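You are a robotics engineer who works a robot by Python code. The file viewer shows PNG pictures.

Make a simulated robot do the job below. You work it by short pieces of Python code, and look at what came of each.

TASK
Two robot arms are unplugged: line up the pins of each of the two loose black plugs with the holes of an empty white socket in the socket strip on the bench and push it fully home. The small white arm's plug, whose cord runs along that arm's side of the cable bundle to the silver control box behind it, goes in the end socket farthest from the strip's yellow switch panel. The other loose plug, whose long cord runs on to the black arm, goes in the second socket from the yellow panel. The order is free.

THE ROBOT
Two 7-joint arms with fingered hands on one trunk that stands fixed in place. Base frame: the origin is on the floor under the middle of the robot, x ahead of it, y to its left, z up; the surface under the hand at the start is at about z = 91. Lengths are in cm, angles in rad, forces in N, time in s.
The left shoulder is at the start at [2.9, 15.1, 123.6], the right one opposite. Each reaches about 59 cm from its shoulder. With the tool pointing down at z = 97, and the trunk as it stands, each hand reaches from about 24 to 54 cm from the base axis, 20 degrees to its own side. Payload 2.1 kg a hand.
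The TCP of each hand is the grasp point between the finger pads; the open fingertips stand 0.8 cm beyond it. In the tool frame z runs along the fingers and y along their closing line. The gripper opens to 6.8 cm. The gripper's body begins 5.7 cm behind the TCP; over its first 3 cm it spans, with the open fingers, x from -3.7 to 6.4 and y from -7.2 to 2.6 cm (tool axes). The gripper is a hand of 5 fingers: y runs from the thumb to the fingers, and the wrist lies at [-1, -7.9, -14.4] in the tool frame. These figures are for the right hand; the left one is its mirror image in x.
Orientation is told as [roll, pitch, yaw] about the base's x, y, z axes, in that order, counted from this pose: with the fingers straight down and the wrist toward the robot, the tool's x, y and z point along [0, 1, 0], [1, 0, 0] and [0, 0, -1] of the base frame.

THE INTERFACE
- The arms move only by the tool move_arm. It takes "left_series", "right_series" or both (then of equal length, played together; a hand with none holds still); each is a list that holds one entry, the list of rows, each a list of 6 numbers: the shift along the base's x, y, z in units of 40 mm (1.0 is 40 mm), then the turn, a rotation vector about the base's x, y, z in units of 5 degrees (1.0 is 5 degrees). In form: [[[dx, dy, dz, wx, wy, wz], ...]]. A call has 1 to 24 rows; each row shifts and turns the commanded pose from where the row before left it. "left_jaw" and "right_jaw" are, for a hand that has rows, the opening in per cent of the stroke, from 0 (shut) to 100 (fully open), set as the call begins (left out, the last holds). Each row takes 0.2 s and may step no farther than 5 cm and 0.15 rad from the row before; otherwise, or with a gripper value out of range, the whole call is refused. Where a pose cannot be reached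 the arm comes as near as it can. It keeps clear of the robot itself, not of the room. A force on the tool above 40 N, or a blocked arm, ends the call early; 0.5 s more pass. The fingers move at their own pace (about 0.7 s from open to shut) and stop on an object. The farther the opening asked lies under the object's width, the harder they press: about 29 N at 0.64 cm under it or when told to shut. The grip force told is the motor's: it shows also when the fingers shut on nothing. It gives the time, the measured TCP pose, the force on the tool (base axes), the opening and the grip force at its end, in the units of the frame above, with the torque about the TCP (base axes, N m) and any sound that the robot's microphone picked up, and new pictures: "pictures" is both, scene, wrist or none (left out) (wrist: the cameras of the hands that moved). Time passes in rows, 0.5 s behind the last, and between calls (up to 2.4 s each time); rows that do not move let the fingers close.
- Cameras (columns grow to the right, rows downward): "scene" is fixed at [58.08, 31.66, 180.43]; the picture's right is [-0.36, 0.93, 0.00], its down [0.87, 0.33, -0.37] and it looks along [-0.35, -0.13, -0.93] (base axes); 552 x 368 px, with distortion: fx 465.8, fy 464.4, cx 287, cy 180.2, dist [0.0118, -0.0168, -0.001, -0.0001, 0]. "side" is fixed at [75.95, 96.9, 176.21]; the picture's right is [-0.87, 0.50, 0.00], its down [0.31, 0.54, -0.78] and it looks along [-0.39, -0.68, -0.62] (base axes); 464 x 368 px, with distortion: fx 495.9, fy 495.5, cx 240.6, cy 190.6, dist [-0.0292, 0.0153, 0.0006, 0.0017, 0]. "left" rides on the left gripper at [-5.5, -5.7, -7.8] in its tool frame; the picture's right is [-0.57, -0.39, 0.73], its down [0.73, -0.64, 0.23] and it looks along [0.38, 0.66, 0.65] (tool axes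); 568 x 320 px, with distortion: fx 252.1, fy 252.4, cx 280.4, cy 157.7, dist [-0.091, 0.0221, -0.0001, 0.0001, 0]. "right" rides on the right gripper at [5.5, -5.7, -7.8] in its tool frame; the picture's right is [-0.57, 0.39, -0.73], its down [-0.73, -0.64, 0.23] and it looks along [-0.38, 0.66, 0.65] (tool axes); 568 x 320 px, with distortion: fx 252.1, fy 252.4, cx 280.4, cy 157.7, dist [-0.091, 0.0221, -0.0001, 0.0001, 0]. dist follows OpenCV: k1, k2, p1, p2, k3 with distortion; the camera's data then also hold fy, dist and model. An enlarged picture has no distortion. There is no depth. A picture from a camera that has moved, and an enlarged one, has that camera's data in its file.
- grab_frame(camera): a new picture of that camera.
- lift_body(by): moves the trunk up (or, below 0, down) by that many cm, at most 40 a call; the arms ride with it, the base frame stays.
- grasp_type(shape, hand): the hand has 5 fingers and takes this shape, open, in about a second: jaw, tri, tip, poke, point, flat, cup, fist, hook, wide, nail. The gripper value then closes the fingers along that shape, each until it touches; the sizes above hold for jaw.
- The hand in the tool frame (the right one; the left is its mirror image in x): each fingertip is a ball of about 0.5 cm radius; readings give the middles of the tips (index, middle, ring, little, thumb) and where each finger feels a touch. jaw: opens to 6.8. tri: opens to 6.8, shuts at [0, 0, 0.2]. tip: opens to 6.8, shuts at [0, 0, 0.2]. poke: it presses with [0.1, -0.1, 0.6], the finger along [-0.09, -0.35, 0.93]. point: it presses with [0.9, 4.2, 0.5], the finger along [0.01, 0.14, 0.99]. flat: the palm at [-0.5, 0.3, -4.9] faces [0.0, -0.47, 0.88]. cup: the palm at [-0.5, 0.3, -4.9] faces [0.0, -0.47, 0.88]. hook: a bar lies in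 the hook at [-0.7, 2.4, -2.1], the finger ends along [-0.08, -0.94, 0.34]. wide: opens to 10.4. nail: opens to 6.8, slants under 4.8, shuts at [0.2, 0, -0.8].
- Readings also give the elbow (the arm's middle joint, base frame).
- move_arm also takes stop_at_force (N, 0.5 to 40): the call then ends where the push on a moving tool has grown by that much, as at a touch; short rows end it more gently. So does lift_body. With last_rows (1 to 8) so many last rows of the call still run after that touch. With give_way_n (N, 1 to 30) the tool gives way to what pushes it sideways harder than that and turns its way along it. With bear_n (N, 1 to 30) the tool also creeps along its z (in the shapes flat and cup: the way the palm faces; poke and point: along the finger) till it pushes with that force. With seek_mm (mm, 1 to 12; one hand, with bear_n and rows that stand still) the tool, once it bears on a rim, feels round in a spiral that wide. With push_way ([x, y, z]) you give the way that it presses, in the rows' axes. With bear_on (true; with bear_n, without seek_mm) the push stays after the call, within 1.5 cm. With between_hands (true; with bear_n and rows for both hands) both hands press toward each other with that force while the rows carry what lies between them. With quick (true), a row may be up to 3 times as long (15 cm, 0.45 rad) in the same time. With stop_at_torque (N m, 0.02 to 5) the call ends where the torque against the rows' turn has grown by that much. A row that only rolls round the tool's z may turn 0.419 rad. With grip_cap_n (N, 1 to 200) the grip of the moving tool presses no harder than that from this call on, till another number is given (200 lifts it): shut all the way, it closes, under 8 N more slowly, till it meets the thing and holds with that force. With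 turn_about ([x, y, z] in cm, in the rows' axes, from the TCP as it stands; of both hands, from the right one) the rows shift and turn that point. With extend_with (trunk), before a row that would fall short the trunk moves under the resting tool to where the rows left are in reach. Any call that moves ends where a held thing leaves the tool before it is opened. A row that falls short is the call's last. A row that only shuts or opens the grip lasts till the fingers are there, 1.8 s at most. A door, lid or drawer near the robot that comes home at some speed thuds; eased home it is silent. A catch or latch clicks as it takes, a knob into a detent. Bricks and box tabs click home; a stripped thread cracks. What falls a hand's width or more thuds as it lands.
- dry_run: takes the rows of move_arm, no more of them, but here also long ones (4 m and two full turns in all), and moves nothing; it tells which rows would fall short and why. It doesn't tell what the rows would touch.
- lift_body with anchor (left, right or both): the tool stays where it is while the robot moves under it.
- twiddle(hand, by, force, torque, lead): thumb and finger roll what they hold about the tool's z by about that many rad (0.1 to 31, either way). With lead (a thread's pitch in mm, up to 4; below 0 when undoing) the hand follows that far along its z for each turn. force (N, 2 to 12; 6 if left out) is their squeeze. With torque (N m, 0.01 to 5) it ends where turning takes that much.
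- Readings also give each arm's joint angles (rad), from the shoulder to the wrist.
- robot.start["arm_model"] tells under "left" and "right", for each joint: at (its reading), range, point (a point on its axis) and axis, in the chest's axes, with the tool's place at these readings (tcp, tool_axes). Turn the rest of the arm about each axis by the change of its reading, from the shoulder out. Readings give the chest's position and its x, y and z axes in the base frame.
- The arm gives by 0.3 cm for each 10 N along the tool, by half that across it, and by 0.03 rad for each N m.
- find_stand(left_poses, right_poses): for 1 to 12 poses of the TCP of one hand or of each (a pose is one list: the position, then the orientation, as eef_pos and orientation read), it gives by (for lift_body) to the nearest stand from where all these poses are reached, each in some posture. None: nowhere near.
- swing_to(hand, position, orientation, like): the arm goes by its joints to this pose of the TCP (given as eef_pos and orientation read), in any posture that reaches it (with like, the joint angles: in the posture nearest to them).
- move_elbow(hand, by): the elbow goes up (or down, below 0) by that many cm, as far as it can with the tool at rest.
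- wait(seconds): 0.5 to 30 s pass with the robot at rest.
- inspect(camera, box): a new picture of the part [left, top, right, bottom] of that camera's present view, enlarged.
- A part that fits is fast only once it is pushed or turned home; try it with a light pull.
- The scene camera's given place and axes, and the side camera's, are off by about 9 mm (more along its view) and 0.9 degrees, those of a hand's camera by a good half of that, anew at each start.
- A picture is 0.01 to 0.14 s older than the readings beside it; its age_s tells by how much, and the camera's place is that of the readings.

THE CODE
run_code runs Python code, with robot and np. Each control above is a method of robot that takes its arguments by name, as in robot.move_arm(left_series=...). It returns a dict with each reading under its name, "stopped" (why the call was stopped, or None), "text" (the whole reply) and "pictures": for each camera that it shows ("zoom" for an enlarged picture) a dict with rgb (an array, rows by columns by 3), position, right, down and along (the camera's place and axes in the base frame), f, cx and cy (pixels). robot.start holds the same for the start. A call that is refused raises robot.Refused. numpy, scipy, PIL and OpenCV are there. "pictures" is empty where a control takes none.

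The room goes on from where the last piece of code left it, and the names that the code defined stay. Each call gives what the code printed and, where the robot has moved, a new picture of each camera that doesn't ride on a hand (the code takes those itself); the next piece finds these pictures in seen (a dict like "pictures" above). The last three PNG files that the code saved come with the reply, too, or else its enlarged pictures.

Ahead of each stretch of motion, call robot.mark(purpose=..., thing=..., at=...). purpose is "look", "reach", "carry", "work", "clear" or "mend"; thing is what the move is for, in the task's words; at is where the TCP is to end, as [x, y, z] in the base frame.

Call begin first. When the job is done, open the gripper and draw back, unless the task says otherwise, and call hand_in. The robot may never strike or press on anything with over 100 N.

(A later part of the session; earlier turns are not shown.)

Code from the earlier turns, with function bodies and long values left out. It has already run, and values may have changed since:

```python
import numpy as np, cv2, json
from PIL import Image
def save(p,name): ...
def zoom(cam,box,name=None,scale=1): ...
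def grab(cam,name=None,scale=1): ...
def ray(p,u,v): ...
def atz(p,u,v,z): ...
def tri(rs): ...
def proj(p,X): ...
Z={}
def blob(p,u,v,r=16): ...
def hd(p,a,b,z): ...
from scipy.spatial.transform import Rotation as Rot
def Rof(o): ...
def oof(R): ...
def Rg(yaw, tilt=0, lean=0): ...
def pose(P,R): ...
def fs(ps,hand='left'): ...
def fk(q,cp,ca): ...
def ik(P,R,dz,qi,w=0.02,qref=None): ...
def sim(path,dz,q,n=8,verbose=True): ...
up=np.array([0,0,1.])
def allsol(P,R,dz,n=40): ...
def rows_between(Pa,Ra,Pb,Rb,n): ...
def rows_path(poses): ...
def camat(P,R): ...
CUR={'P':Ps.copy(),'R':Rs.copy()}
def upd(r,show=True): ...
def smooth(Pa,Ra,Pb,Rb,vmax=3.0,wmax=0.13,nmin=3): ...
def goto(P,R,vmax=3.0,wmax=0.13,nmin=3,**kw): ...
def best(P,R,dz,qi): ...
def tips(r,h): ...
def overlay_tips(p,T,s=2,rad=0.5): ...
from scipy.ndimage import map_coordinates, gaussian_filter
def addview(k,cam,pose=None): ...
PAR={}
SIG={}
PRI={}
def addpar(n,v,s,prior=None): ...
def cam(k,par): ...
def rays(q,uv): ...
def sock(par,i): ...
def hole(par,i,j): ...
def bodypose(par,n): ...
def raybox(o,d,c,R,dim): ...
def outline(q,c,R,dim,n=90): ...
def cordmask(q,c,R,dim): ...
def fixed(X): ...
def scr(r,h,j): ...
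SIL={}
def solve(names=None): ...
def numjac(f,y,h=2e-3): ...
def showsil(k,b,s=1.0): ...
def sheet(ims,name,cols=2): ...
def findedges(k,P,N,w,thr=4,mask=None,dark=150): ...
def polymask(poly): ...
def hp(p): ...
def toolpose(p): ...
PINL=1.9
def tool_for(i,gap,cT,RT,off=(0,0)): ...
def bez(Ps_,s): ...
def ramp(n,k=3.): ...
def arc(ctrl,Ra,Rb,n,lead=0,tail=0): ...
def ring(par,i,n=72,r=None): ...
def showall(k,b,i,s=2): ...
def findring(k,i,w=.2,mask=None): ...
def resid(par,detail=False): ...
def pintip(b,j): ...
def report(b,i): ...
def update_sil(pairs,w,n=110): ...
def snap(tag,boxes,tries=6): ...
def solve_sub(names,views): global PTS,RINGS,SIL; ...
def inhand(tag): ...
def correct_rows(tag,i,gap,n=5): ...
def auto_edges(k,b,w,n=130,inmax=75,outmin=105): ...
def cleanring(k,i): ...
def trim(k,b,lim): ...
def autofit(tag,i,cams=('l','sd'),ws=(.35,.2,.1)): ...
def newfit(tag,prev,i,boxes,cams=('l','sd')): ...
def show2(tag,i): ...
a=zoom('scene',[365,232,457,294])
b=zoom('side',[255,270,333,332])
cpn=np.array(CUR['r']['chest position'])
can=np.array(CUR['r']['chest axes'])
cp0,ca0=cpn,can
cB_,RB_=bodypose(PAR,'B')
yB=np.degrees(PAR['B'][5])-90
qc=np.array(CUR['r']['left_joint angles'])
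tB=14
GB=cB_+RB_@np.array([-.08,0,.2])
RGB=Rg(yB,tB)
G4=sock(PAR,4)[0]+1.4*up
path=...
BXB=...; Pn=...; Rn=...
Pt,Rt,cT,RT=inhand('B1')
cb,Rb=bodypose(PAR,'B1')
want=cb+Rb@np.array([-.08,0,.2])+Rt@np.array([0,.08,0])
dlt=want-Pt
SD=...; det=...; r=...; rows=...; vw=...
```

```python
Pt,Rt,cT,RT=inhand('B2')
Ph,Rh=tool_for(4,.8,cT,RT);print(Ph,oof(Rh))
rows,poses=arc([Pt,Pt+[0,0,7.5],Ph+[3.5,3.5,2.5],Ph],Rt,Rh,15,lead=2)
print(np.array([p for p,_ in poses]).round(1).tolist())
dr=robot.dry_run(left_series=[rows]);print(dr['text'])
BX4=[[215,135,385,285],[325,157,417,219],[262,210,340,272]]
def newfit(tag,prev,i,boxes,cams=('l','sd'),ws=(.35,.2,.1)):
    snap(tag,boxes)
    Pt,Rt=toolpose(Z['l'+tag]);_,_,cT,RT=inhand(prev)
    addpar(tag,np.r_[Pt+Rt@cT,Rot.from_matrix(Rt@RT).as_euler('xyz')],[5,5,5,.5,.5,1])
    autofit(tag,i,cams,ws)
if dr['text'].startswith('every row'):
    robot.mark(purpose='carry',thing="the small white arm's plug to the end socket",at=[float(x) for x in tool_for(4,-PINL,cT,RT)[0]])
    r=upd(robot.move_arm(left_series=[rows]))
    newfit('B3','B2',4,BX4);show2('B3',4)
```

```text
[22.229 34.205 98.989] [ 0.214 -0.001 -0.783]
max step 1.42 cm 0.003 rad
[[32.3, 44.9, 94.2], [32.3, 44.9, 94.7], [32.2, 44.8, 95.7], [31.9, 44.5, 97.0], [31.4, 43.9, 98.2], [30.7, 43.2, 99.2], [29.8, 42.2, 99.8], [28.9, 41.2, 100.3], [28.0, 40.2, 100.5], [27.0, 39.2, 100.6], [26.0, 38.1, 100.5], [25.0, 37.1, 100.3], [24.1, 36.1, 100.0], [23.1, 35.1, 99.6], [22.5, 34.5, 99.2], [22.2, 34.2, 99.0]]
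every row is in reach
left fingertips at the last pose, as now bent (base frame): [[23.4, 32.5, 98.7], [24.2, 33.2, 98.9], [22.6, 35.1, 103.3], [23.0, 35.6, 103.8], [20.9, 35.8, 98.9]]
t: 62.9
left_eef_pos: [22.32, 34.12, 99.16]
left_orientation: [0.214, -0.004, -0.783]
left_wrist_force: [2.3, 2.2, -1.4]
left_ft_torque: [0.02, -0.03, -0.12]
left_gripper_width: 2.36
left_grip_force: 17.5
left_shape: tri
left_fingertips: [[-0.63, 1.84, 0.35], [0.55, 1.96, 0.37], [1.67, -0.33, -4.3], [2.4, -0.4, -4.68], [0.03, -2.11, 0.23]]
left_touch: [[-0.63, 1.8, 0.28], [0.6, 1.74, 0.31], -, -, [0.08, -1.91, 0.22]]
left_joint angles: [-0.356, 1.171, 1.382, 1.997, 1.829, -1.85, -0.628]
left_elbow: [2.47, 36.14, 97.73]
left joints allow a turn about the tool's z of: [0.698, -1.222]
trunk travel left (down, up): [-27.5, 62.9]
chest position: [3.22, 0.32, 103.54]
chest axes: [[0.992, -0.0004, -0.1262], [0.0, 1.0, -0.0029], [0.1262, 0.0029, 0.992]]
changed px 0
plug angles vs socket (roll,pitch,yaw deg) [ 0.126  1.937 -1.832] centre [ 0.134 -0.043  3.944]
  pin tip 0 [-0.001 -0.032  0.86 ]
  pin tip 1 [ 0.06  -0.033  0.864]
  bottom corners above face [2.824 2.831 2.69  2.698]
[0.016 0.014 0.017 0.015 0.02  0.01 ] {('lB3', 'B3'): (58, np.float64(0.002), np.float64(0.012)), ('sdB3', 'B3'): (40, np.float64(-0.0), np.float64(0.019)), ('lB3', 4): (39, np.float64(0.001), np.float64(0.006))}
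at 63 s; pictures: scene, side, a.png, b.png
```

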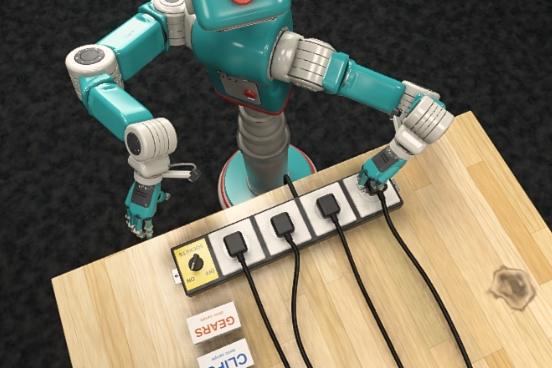

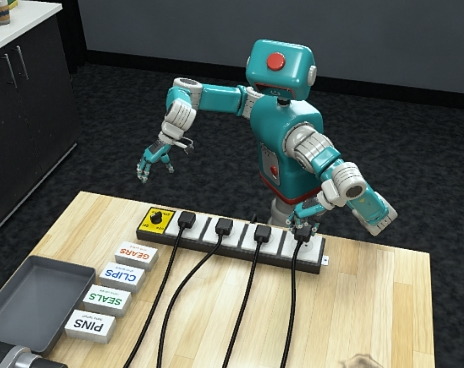

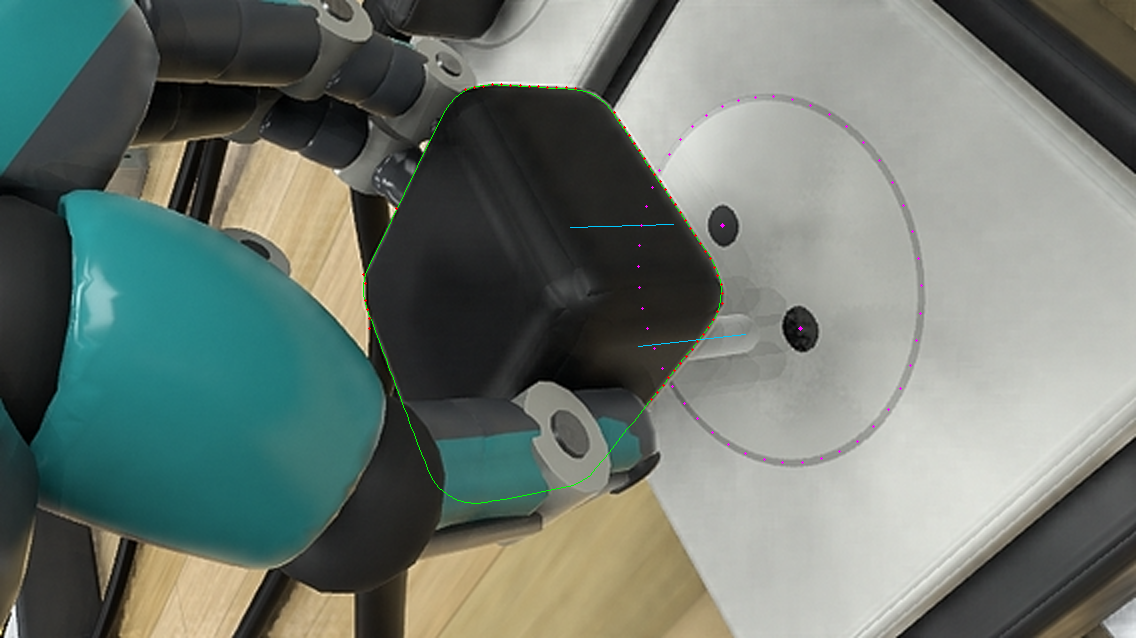

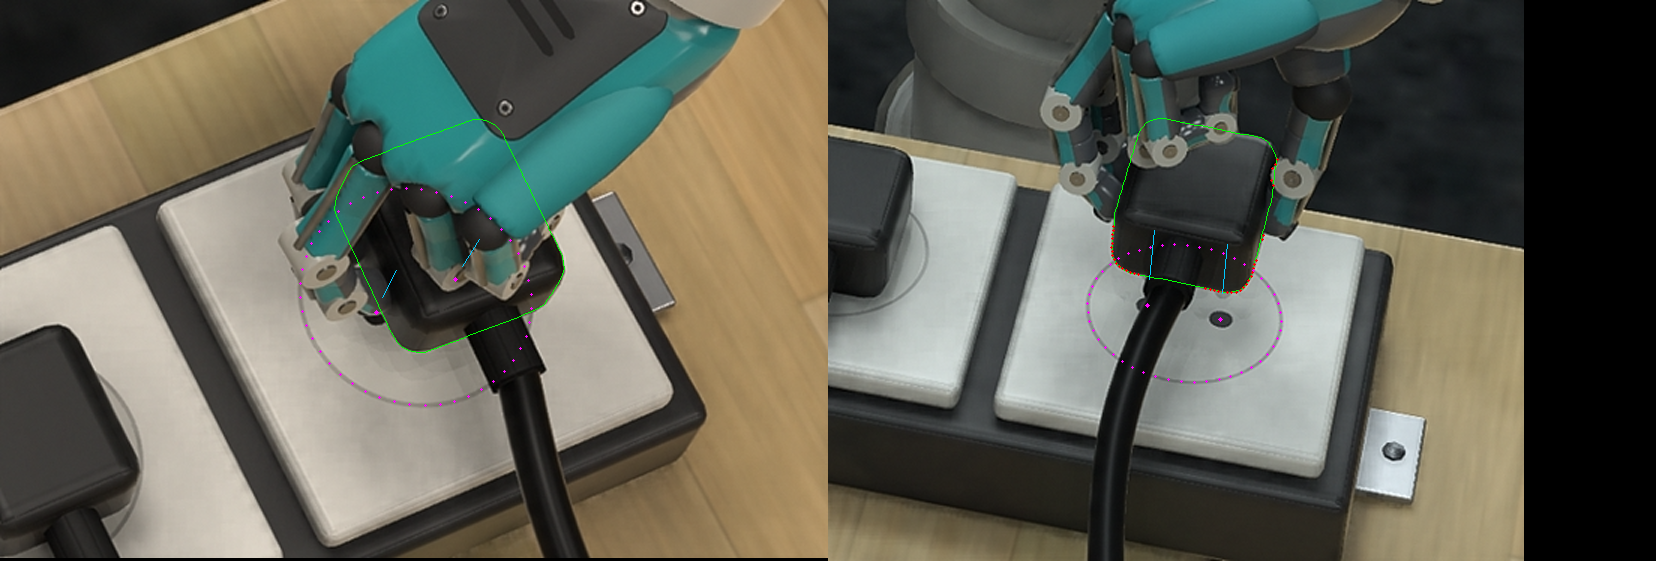

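```python
Z['sdE']=zoom('side',[310,160,430,280],'a.png',2);addview('sdE','side')
Z['scE']=zoom('scene',[370,65,490,165],'b.png',2);addview('scE','scene')
sc=dict(robot.start['pictures']['scene']);Z['scF']=sc;addview('scF','scene');q=cam('scF',PAR)
for uv in[(52,278),(470,111)]:
    X=atz(q,*uv,91);print(X,(X[0]+X[1])/2**.5)
el=np.array(CUR['r']['left_elbow']);print(el,(el[0]+el[1])/2**.5,proj(cam('sdE',PAR),el)*2,proj(cam('scE',PAR),el)*2, cam('sdE',PAR)['f']/((el-cam('sdE',PAR)['position'])@cam('sdE',PAR)['along'])*2)
qc=np.array(CUR['r']['left_joint angles']);P,R,pts=fk(qc,cp0,ca0);print(pts[3],P)
q2,e=ik(P-[0,0,2.9],R,0,qc,w=.05);print(q2,fk(q2,cp0,ca0)[2][3])
```

```text
[ 59.689 -15.921  91.   ] 30.948549046238007
[-4.531 48.616 91.   ] 31.172589318233495
[ 2.47 36.14 97.73] 27.3013928216126 [[491.256 319.165]] [[423.95  279.163]] 25.922916679989406
[ 2.234 35.963 97.794] [21.791 33.722 99.55 ]
[-0.38   1.068  1.328  2.056  1.77  -1.799 -0.687] [ 1.174 35.199 95.888]
at 63 s; pictures: a.png, b.png
```

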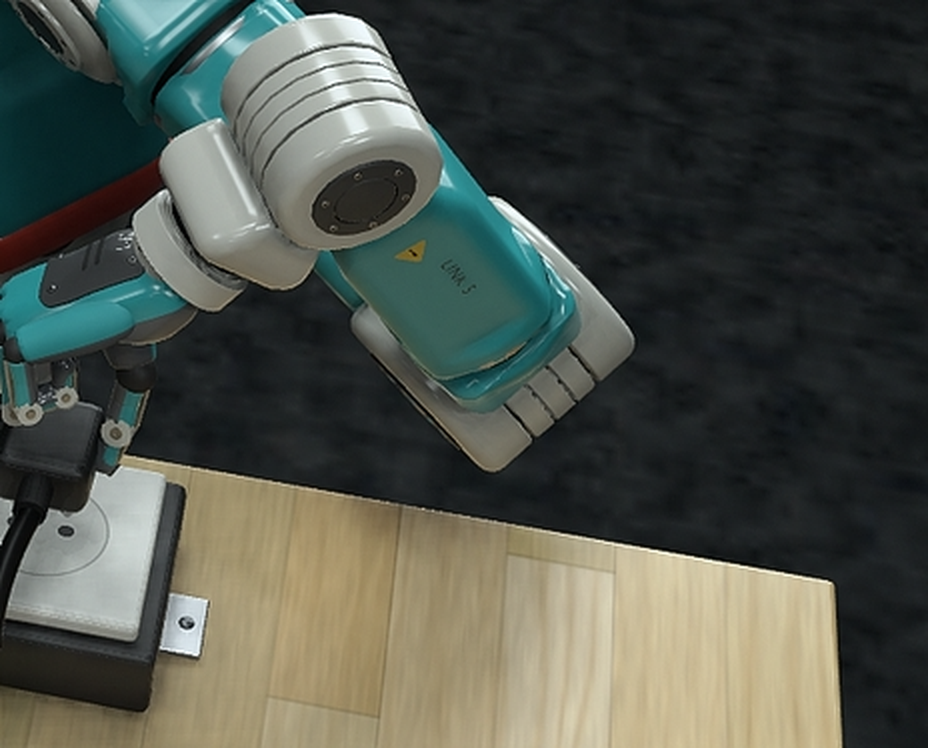

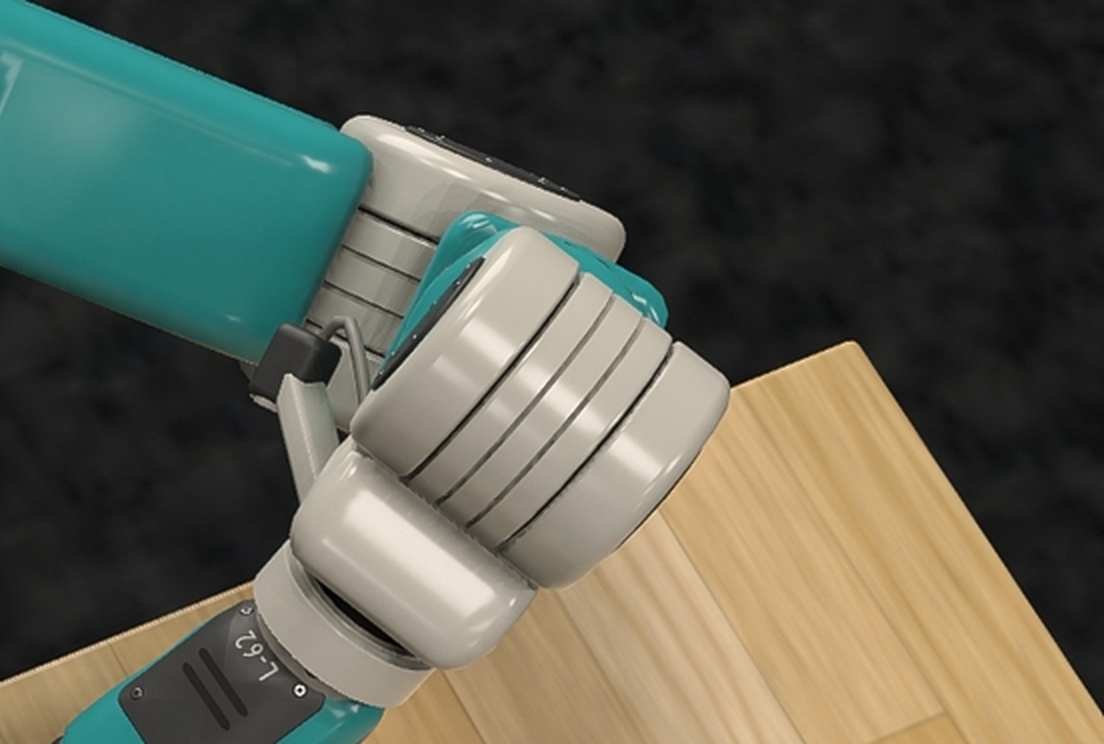

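```python
rows=correct_rows('B3',4,.25,3)+[[0,0,-.2/4,0,0,0]]*4
robot.mark(purpose='work',thing="push the small white arm's plug into the end socket",at=[22.2,34.2,96.3])
r=upd(robot.move_arm(left_series=[rows],stop_at_force=5));print(r['stopped'])
newfit('B4','B3',4,BX4,ws=(.2,.12,.1));show2('B4',4)
```

```text
tool [22.27  34.155 99.067] -> [22.145 34.082 98.45 ] [ 0.244 -0.003 -0.751] plug in tool [ 0.134 -0.062  0.286]
t: 64.8
left_eef_pos: [22.19, 34.08, 97.6]
left_orientation: [0.249, -0.004, -0.757]
left_wrist_force: [1.9, 2.8, 1.4]
left_ft_torque: [-0.01, -0.03, -0.13]
left_gripper_width: 2.38
left_grip_force: 17.5
left_shape: tri
left_fingertips: [[-0.52, 1.83, 0.27], [0.75, 1.91, 0.33], [1.67, -0.33, -4.3], [2.4, -0.4, -4.68], [0.02, -2.06, 0.18]]
left_touch: [[-0.53, 1.71, 0.37], [0.72, 1.75, 0.33], -, -, [0.03, -1.84, 0.23]]
left_joint angles: [-0.361, 1.094, 1.374, 2.08, 1.772, -1.82, -0.635]
left_elbow: [1.43, 35.39, 96.15]
left joints allow a turn about the tool's z of: [0.873, -1.047]
trunk travel left (down, up): [-27.5, 62.9]
chest position: [3.21, 0.32, 103.55]
chest axes: [[0.992, -0.0004, -0.1261], [0.0, 1.0, -0.0029], [0.1261, 0.0029, 0.992]]
None
changed px 0
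plug angles vs socket (roll,pitch,yaw deg) [-0.823 -0.537  0.275] centre [-0.025  0.004  2.601]
  pin tip 0 [ 0.009 -0.04  -0.468]
  pin tip 1 [ 0.    -0.04  -0.495]
  bottom corners above face [1.425 1.374 1.462 1.411]
[0.019 0.016 0.024 0.025 0.027 0.014] {('lB4', 'B4'): (38, np.float64(0.004), np.float64(0.007)), ('sdB4', 'B4'): (35, np.float64(0.001), np.float64(0.019)), ('lB4', 4): (27, np.float64(0.002), np.float64(0.003))}
at 65 s; pictures: scene, side, a.png, b.png
```

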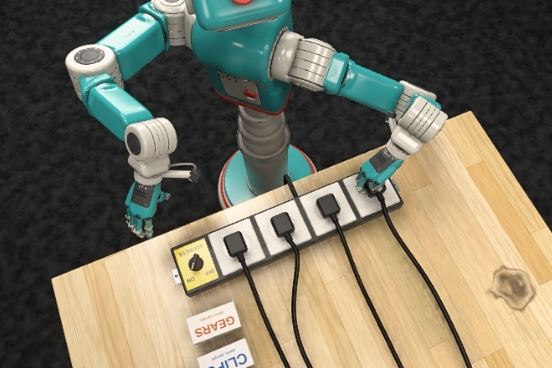

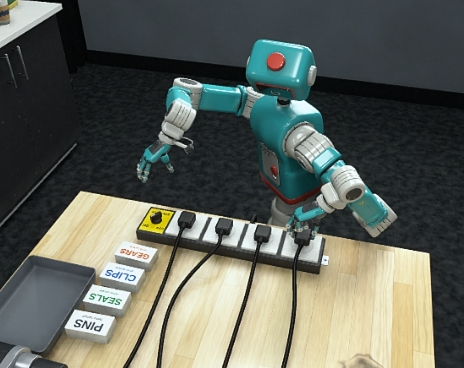

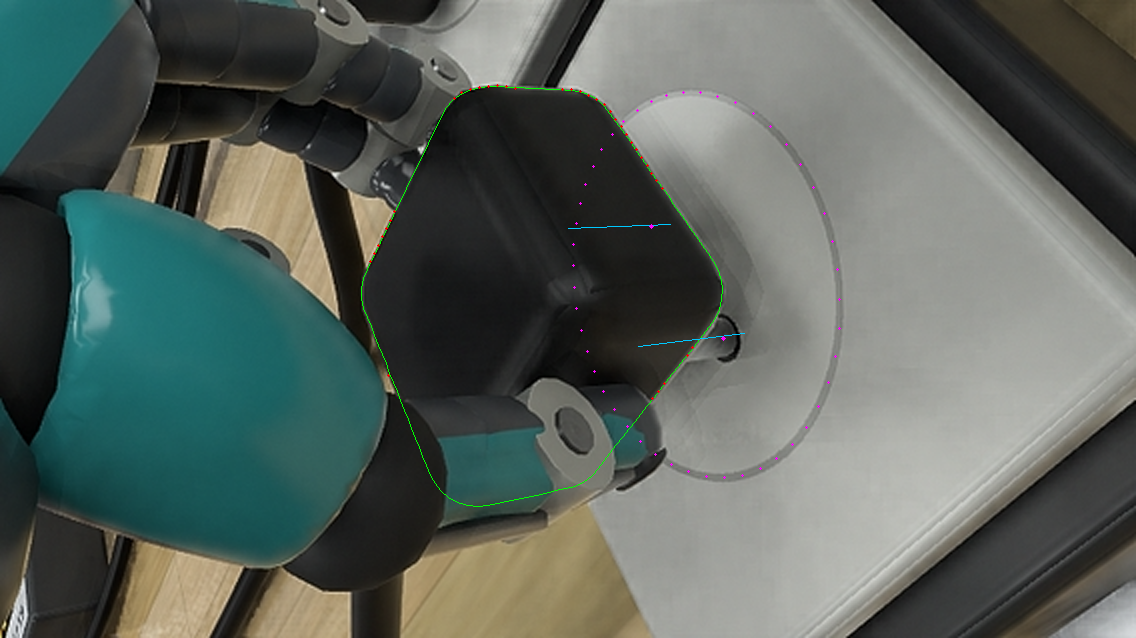

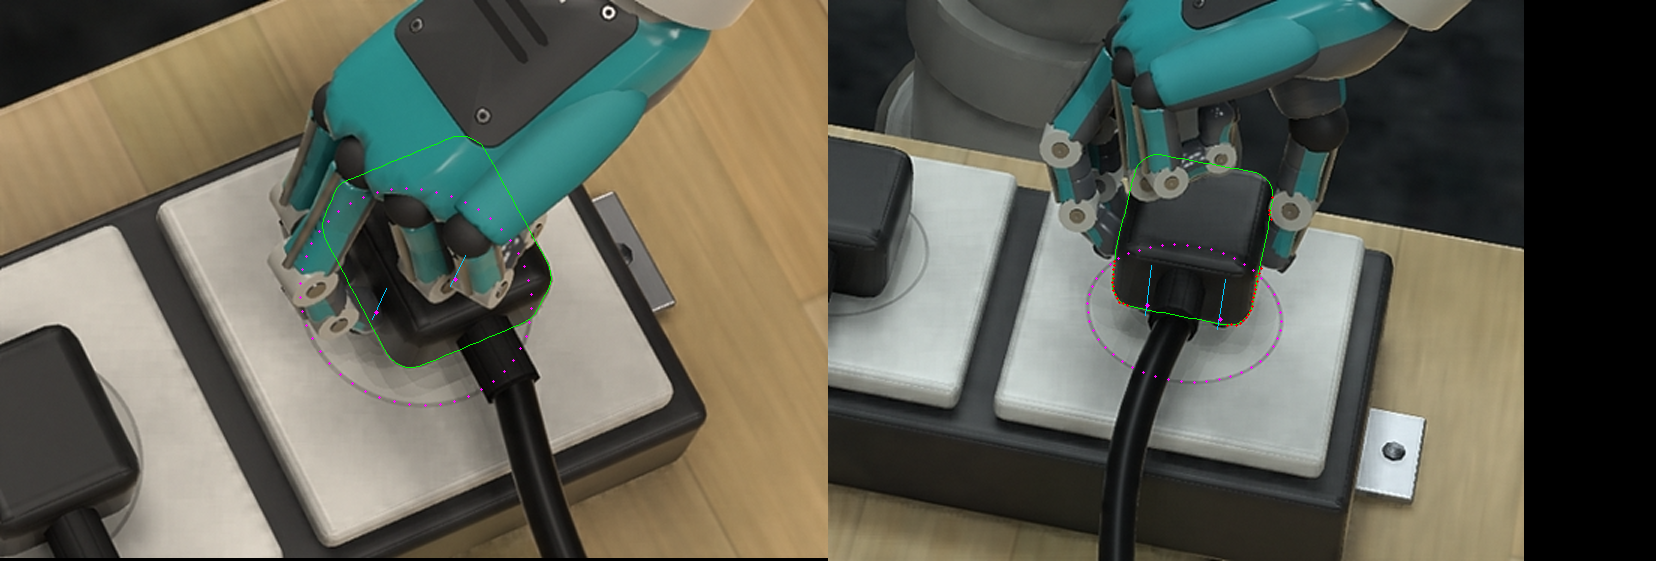

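```python
rows=[[0,0,-.2/4,0,0,0]]*11
r=upd(robot.move_arm(left_series=[rows],stop_at_force=28,grip_cap_n=26));print(r['stopped'])
snap('B5',BX4)
addpar('B5',np.r_[sock(PAR,4)[0]+up*(PAR['dim'][2]+.05),0,0,PAR['strip'][3]],[5,5,5,.5,.5,1])
def seatfit(tag,i,vw):
    if 'l'+tag in vw:
        findring('l'+tag,i,.3);solve_sub(['p'+tag],['l'+tag]);cleanring('l'+tag,i)
    nm=[tag]+(['p'+tag] if 'l'+tag in vw else [])
    for w in(.18,.1):
        for k in vw:auto_edges(k,tag,w,outmin=75,inmax=70)
        SD,det=solve_sub(nm,vw)
    for k in vw:trim(k,tag,.05)
    SD,det=solve_sub(nm,vw);report(tag,i);print(SD[tag],det)
seatfit('B5',4,['lB5','sdB5']);show2('B5',4)
```

```text
t: 67.3
left_eef_pos: [22.1, 33.91, 96.18]
left_orientation: [0.253, -0.004, -0.753]
left_wrist_force: [1.3, 1.0, 15.2]
left_ft_torque: [-0.02, -0.02, 0.0]
left_gripper_width: 2.33
left_grip_force: 26.0
left_shape: tri
left_fingertips: [[-0.12, 1.8, 0.18], [0.63, 1.88, 0.18], [1.67, -0.33, -4.3], [2.4, -0.4, -4.68], [0.34, -2.1, 0.16]]
left_touch: [[-0.11, 1.71, 0.21], [0.63, 1.71, 0.29], -, -, [0.32, -1.88, 0.23]]
left_joint angles: [-0.374, 1.033, 1.335, 2.107, 1.731, -1.785, -0.675]
left_elbow: [1.03, 35.29, 95.21]
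left joints allow a turn about the tool's z of: [1.222, -0.873]
trunk travel left (down, up): [-27.5, 62.9]
chest position: [3.17, 0.07, 103.43]
chest axes: [[0.9922, -0.0001, -0.1245], [0.0, 1.0, -0.0006], [0.1245, 0.0006, 0.9922]]
heard: snap
None
changed px 0
plug angles vs socket (roll,pitch,yaw deg) [-1.863 -0.083  1.414] centre [ 0.019 -0.039  1.262]
  pin tip 0 [ 0.049 -0.138 -1.79 ]
  pin tip 1 [ 0.002 -0.14  -1.851]
  bottom corners above face [0.133 0.018 0.139 0.024]
[0.017 0.016 0.021 0.02  0.018 0.015] {('lB5', 'B5'): (45, np.float64(0.0), np.float64(0.015)), ('sdB5', 'B5'): (37, np.float64(-0.007), np.float64(0.02)), ('lB5', 4): (22, np.float64(0.002), np.float64(0.013))}
at 67 s; pictures: scene, side, a.png, b.png
```

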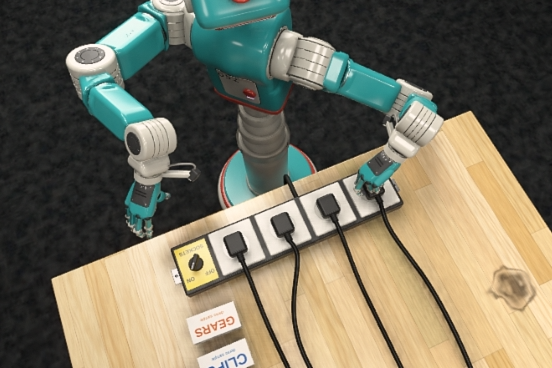

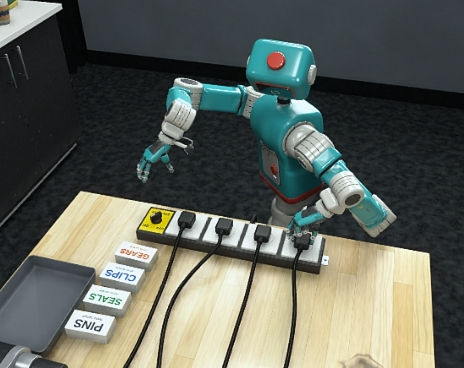

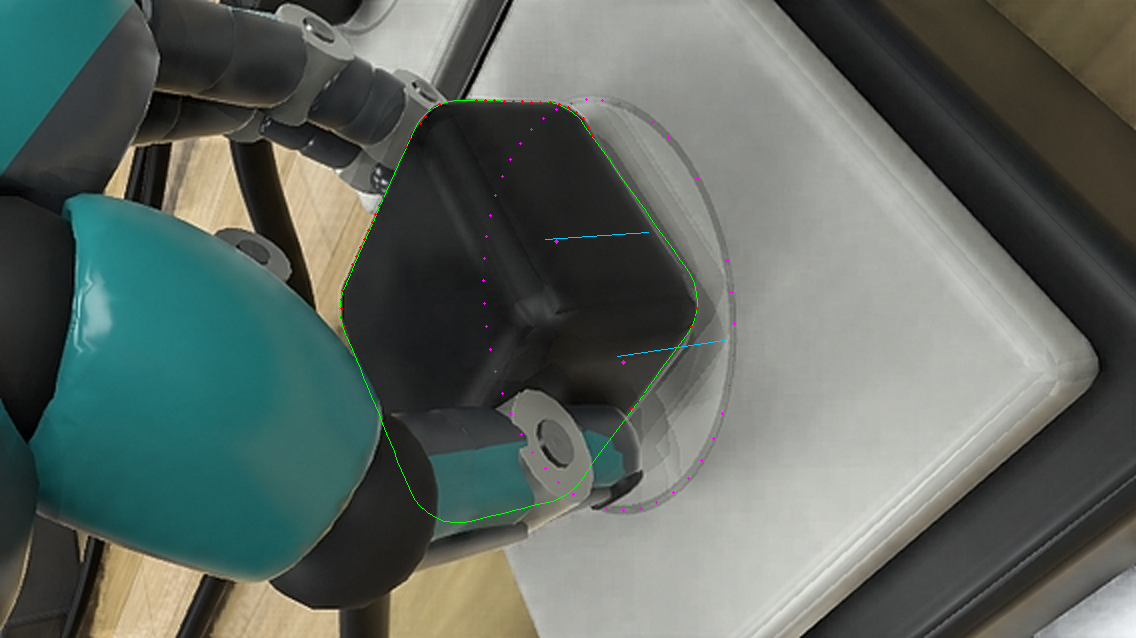

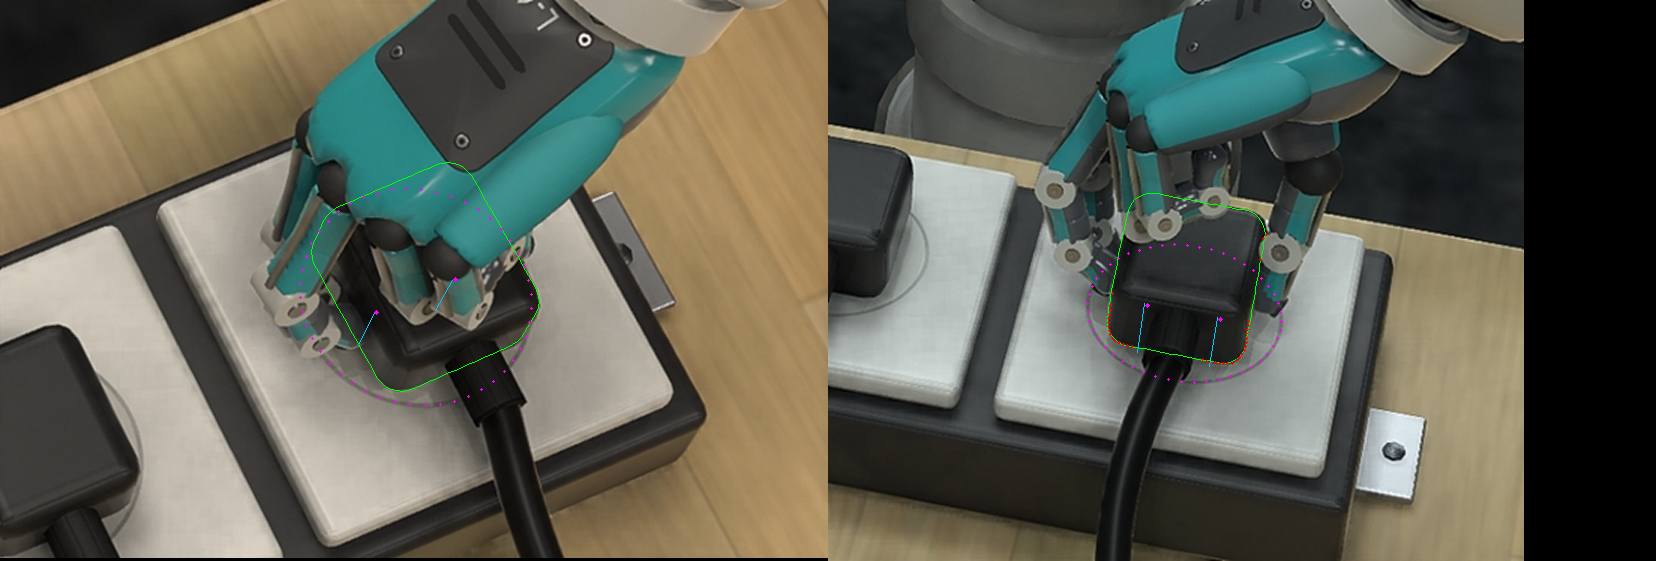

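```python
Z['scA11']=zoom('scene',[240,195,332,257]);Z['sdA11']=zoom('side',[185,200,263,262]);addview('scA11','scene');addview('sdA11','side')
addpar('A11',np.r_[sock(PAR,2)[0]+up*(PAR['dim'][2]+.02),0,0,PAR['strip'][3]],[5,5,5,.5,.5,1])
seatfit('A11',2,['scA11','sdA11'])
# height only, plug held to the socket's axis
def heightfit(tag,i,vw):
    keep=(PAR[tag].copy(),PRI[tag].copy(),SIG[tag].copy())
    PRI[tag]=np.r_[sock(PAR,i)[0]+up*PAR['dim'][2],0,0,PAR['strip'][3]];SIG[tag]=np.array([.005,.005,5,.002,.002,.002]);PAR[tag]=PRI[tag].copy()
    SD,det=solve_sub([tag],vw);print(tag,vw,'gap %.3f +- %.3f'%(PAR[tag][2]-PRI[tag][2],SD[tag][2]),det)
    PAR[tag],PRI[tag],SIG[tag]=keep
heightfit('A11',2,['sdA11']);heightfit('A9',2,['sdA9']);heightfit('B5',4,['sdB5']);heightfit('B5',4,['lB5'])
sheet([showall('scA11','A11',2,1.5),showall('sdA11','A11',2,1.5)],'a.png')
p=zoom('left',[270,150,364,260]);im=(255*(p['rgb']/255.)**.55).astype(np.uint8);Image.fromarray(im).resize((1136,638),Image.LANCZOS).save('b.png')
```

```text
plug angles vs socket (roll,pitch,yaw deg) [ 1.186 -0.03   0.05 ] centre [-0.01   0.026  1.247]
  pin tip 0 [-0.007  0.09  -1.855]
  pin tip 1 [-0.009  0.089 -1.816]
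  bottom corners above face [0.026 0.1   0.028 0.102]
[0.011 0.013 0.02  0.016 0.016 0.007] {('scA11', 'A11'): (75, np.float64(0.001), np.float64(0.024)), ('sdA11', 'A11'): (86, np.float64(0.004), np.float64(0.012))}
A11 ['sdA11'] gap 0.059 +- 0.013 {('sdA11', 'A11'): (86, np.float64(-0.001), np.float64(0.011))}
A9 ['sdA9'] gap 0.113 +- 0.020 {('sdA9', 'A9'): (40, np.float64(-0.02), np.float64(0.021))}
B5 ['sdB5'] gap 0.054 +- 0.023 {('sdB5', 'B5'): (37, np.float64(-0.017), np.float64(0.03))}
B5 ['lB5'] gap 0.133 +- 0.014 {('lB5', 'B5'): (45, np.float64(0.001), np.float64(0.011)), ('lB5', 4): (22, np.float64(0.002), np.float64(0.013))}
at 67 s; pictures: a.png, b.png
```

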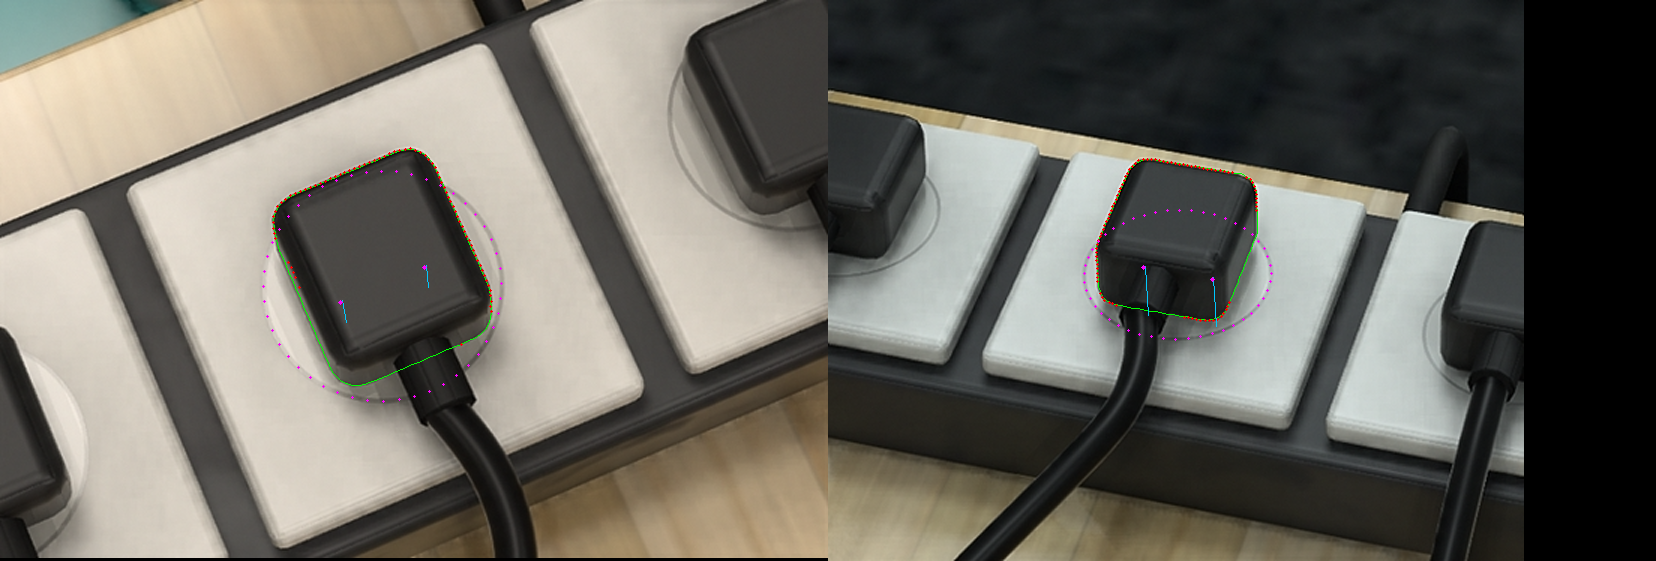

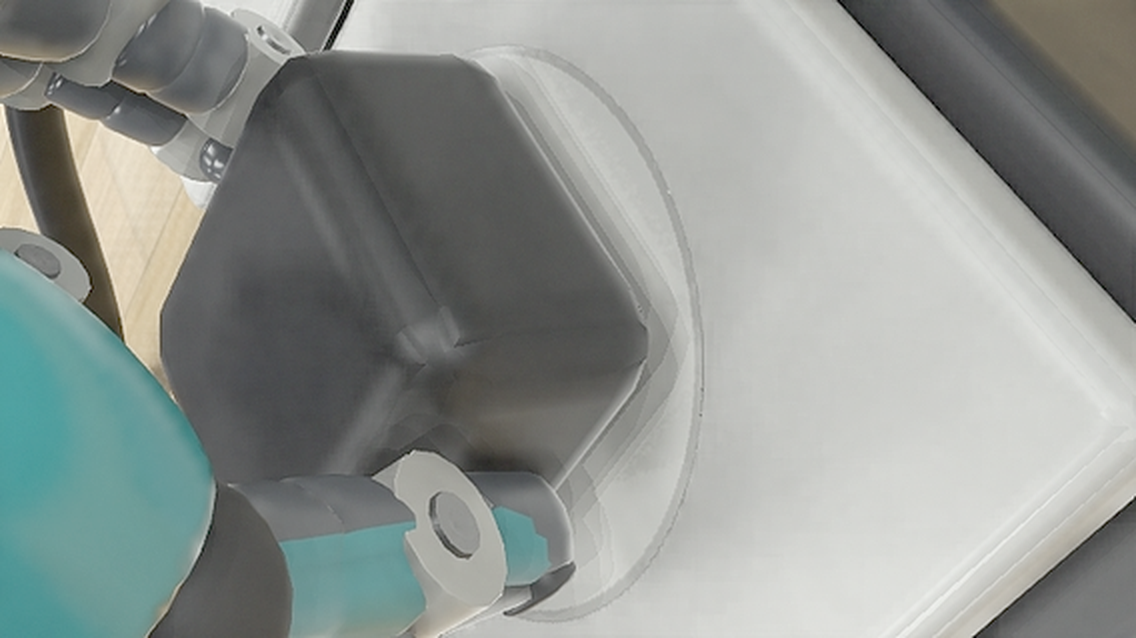

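```python
rows=[[0,0,z/4,0,0,0] for z in(.3,.3,.1,.7,1.4,2,2.2,2.2,1.6,.8)]
dr=robot.dry_run(left_series=[rows]);print(dr['text'])
robot.mark(purpose='clear',thing="the small white arm's plug, seated",at=[22.1,34.0,107.0])
r=upd(robot.move_arm(left_series=[rows],left_jaw=85));print(r['stopped'])
Z['scB12']=zoom('scene',[325,157,417,219]);Z['sdB12']=zoom('side',[262,210,340,272]);addview('scB12','scene');addview('sdB12','side')
Z['scA12']=zoom('scene',[240,195,332,257]);Z['sdA12']=zoom('side',[185,200,263,262]);addview('scA12','scene');addview('sdA12','side')
for t,i,vw in[('A12',2,['scA12','sdA12']),('B12',4,['sdB12'])]:
    addpar(t,np.r_[sock(PAR,i)[0]+up*(PAR['dim'][2]+.05),0,0,PAR['strip'][3]],[5,5,5,.5,.5,1])
    for k in vw:auto_edges(k,t,.12,outmin=75,inmax=70);trim(k,t,.07)
    heightfit(t,i,['sd'+t])
zoom('side',[130,195,340,285],'a.png',2);grab('left','b.png',2)
```

```text
every row is in reach
left fingertips at the last pose, as now bent (base frame): [[23.5, 32.9, 106.9], [24.0, 33.3, 107.1], [22.4, 34.8, 111.7], [22.7, 35.3, 112.2], [20.9, 35.9, 107.0]]
t: 70.5
left_eef_pos: [22.23, 34.19, 107.09]
left_orientation: [0.251, -0.004, -0.752]
left_wrist_force: [0.5, 0.0, -0.8]
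left_ft_torque: [0.0, 0.0, 0.0]
left_gripper_width: 5.8
left_grip_force: 0.1
left_shape: tri
left_fingertips: [[-0.48, 3.3, 0.26], [0.6, 3.43, 0.21], [1.71, -0.42, -3.76], [2.39, -0.53, -4.1], [0.01, -3.4, 0.2]]
left_joint angles: [-0.246, 1.457, 1.471, 1.787, 1.906, -1.983, -0.504]
left_elbow: [5.05, 37.0, 103.15]
left joints allow a turn about the tool's z of: [0.175, -1.222]
trunk travel left (down, up): [-27.5, 62.9]
chest position: [3.18, 0.31, 103.5]
chest axes: [[0.9921, -0.0003, -0.1253], [0.0, 1.0, -0.0021], [0.1253, 0.002, 0.9921]]
None
A12 ['sdA12'] gap 0.059 +- 0.013 {('sdA12', 'A12'): (90, np.float64(-0.001), np.float64(0.011))}
B12 ['sdB12'] gap 0.039 +- 0.021 {('sdB12', 'B12'): (77, np.float64(0.01), np.float64(0.016))}
at 70 s; pictures: scene, side, a.png, b.png
```

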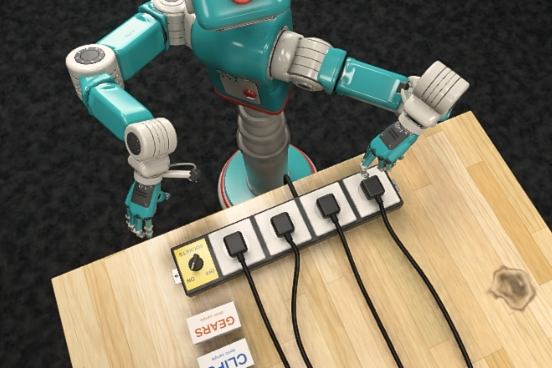

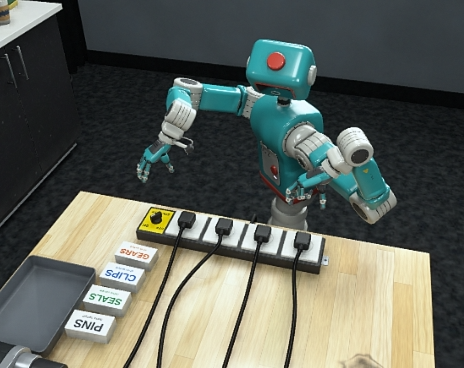

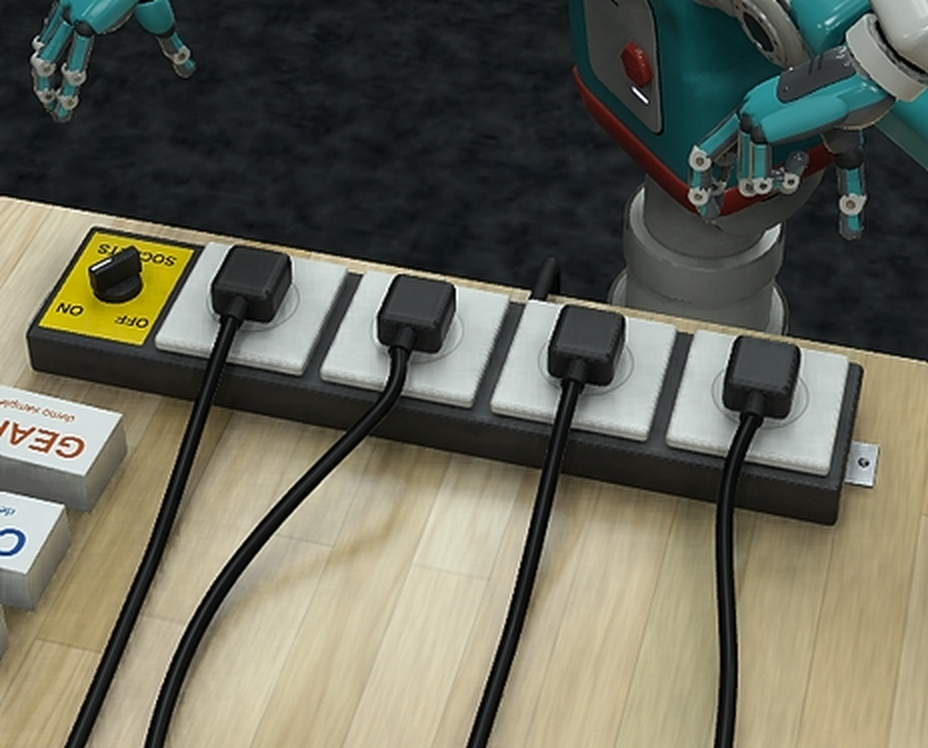

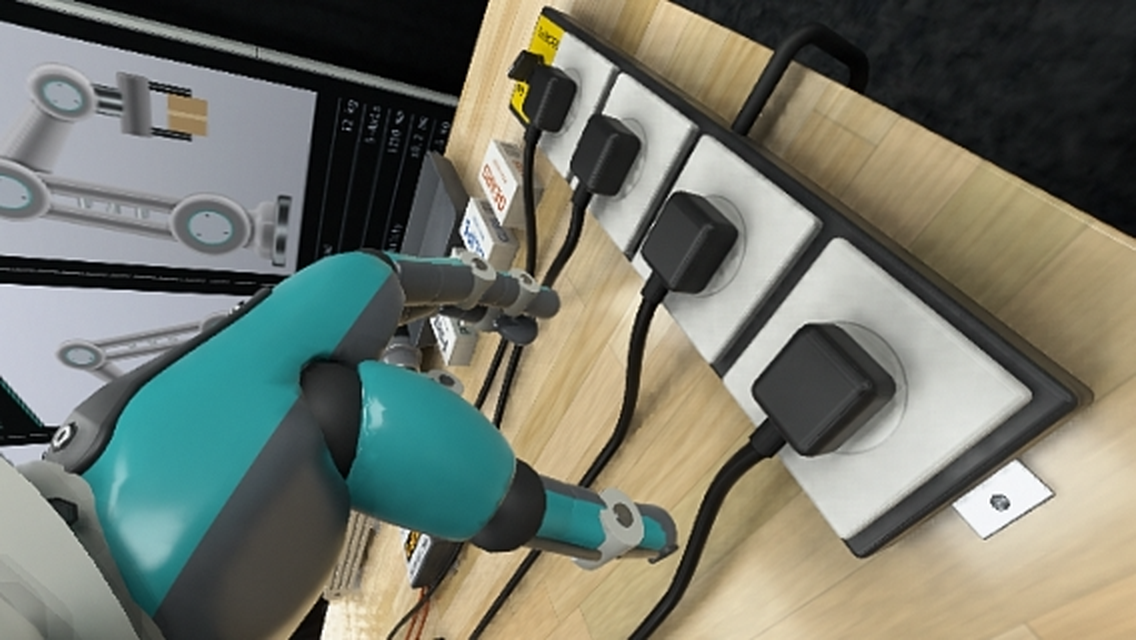

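Request:
hand_in()

```text
Handed in.
```

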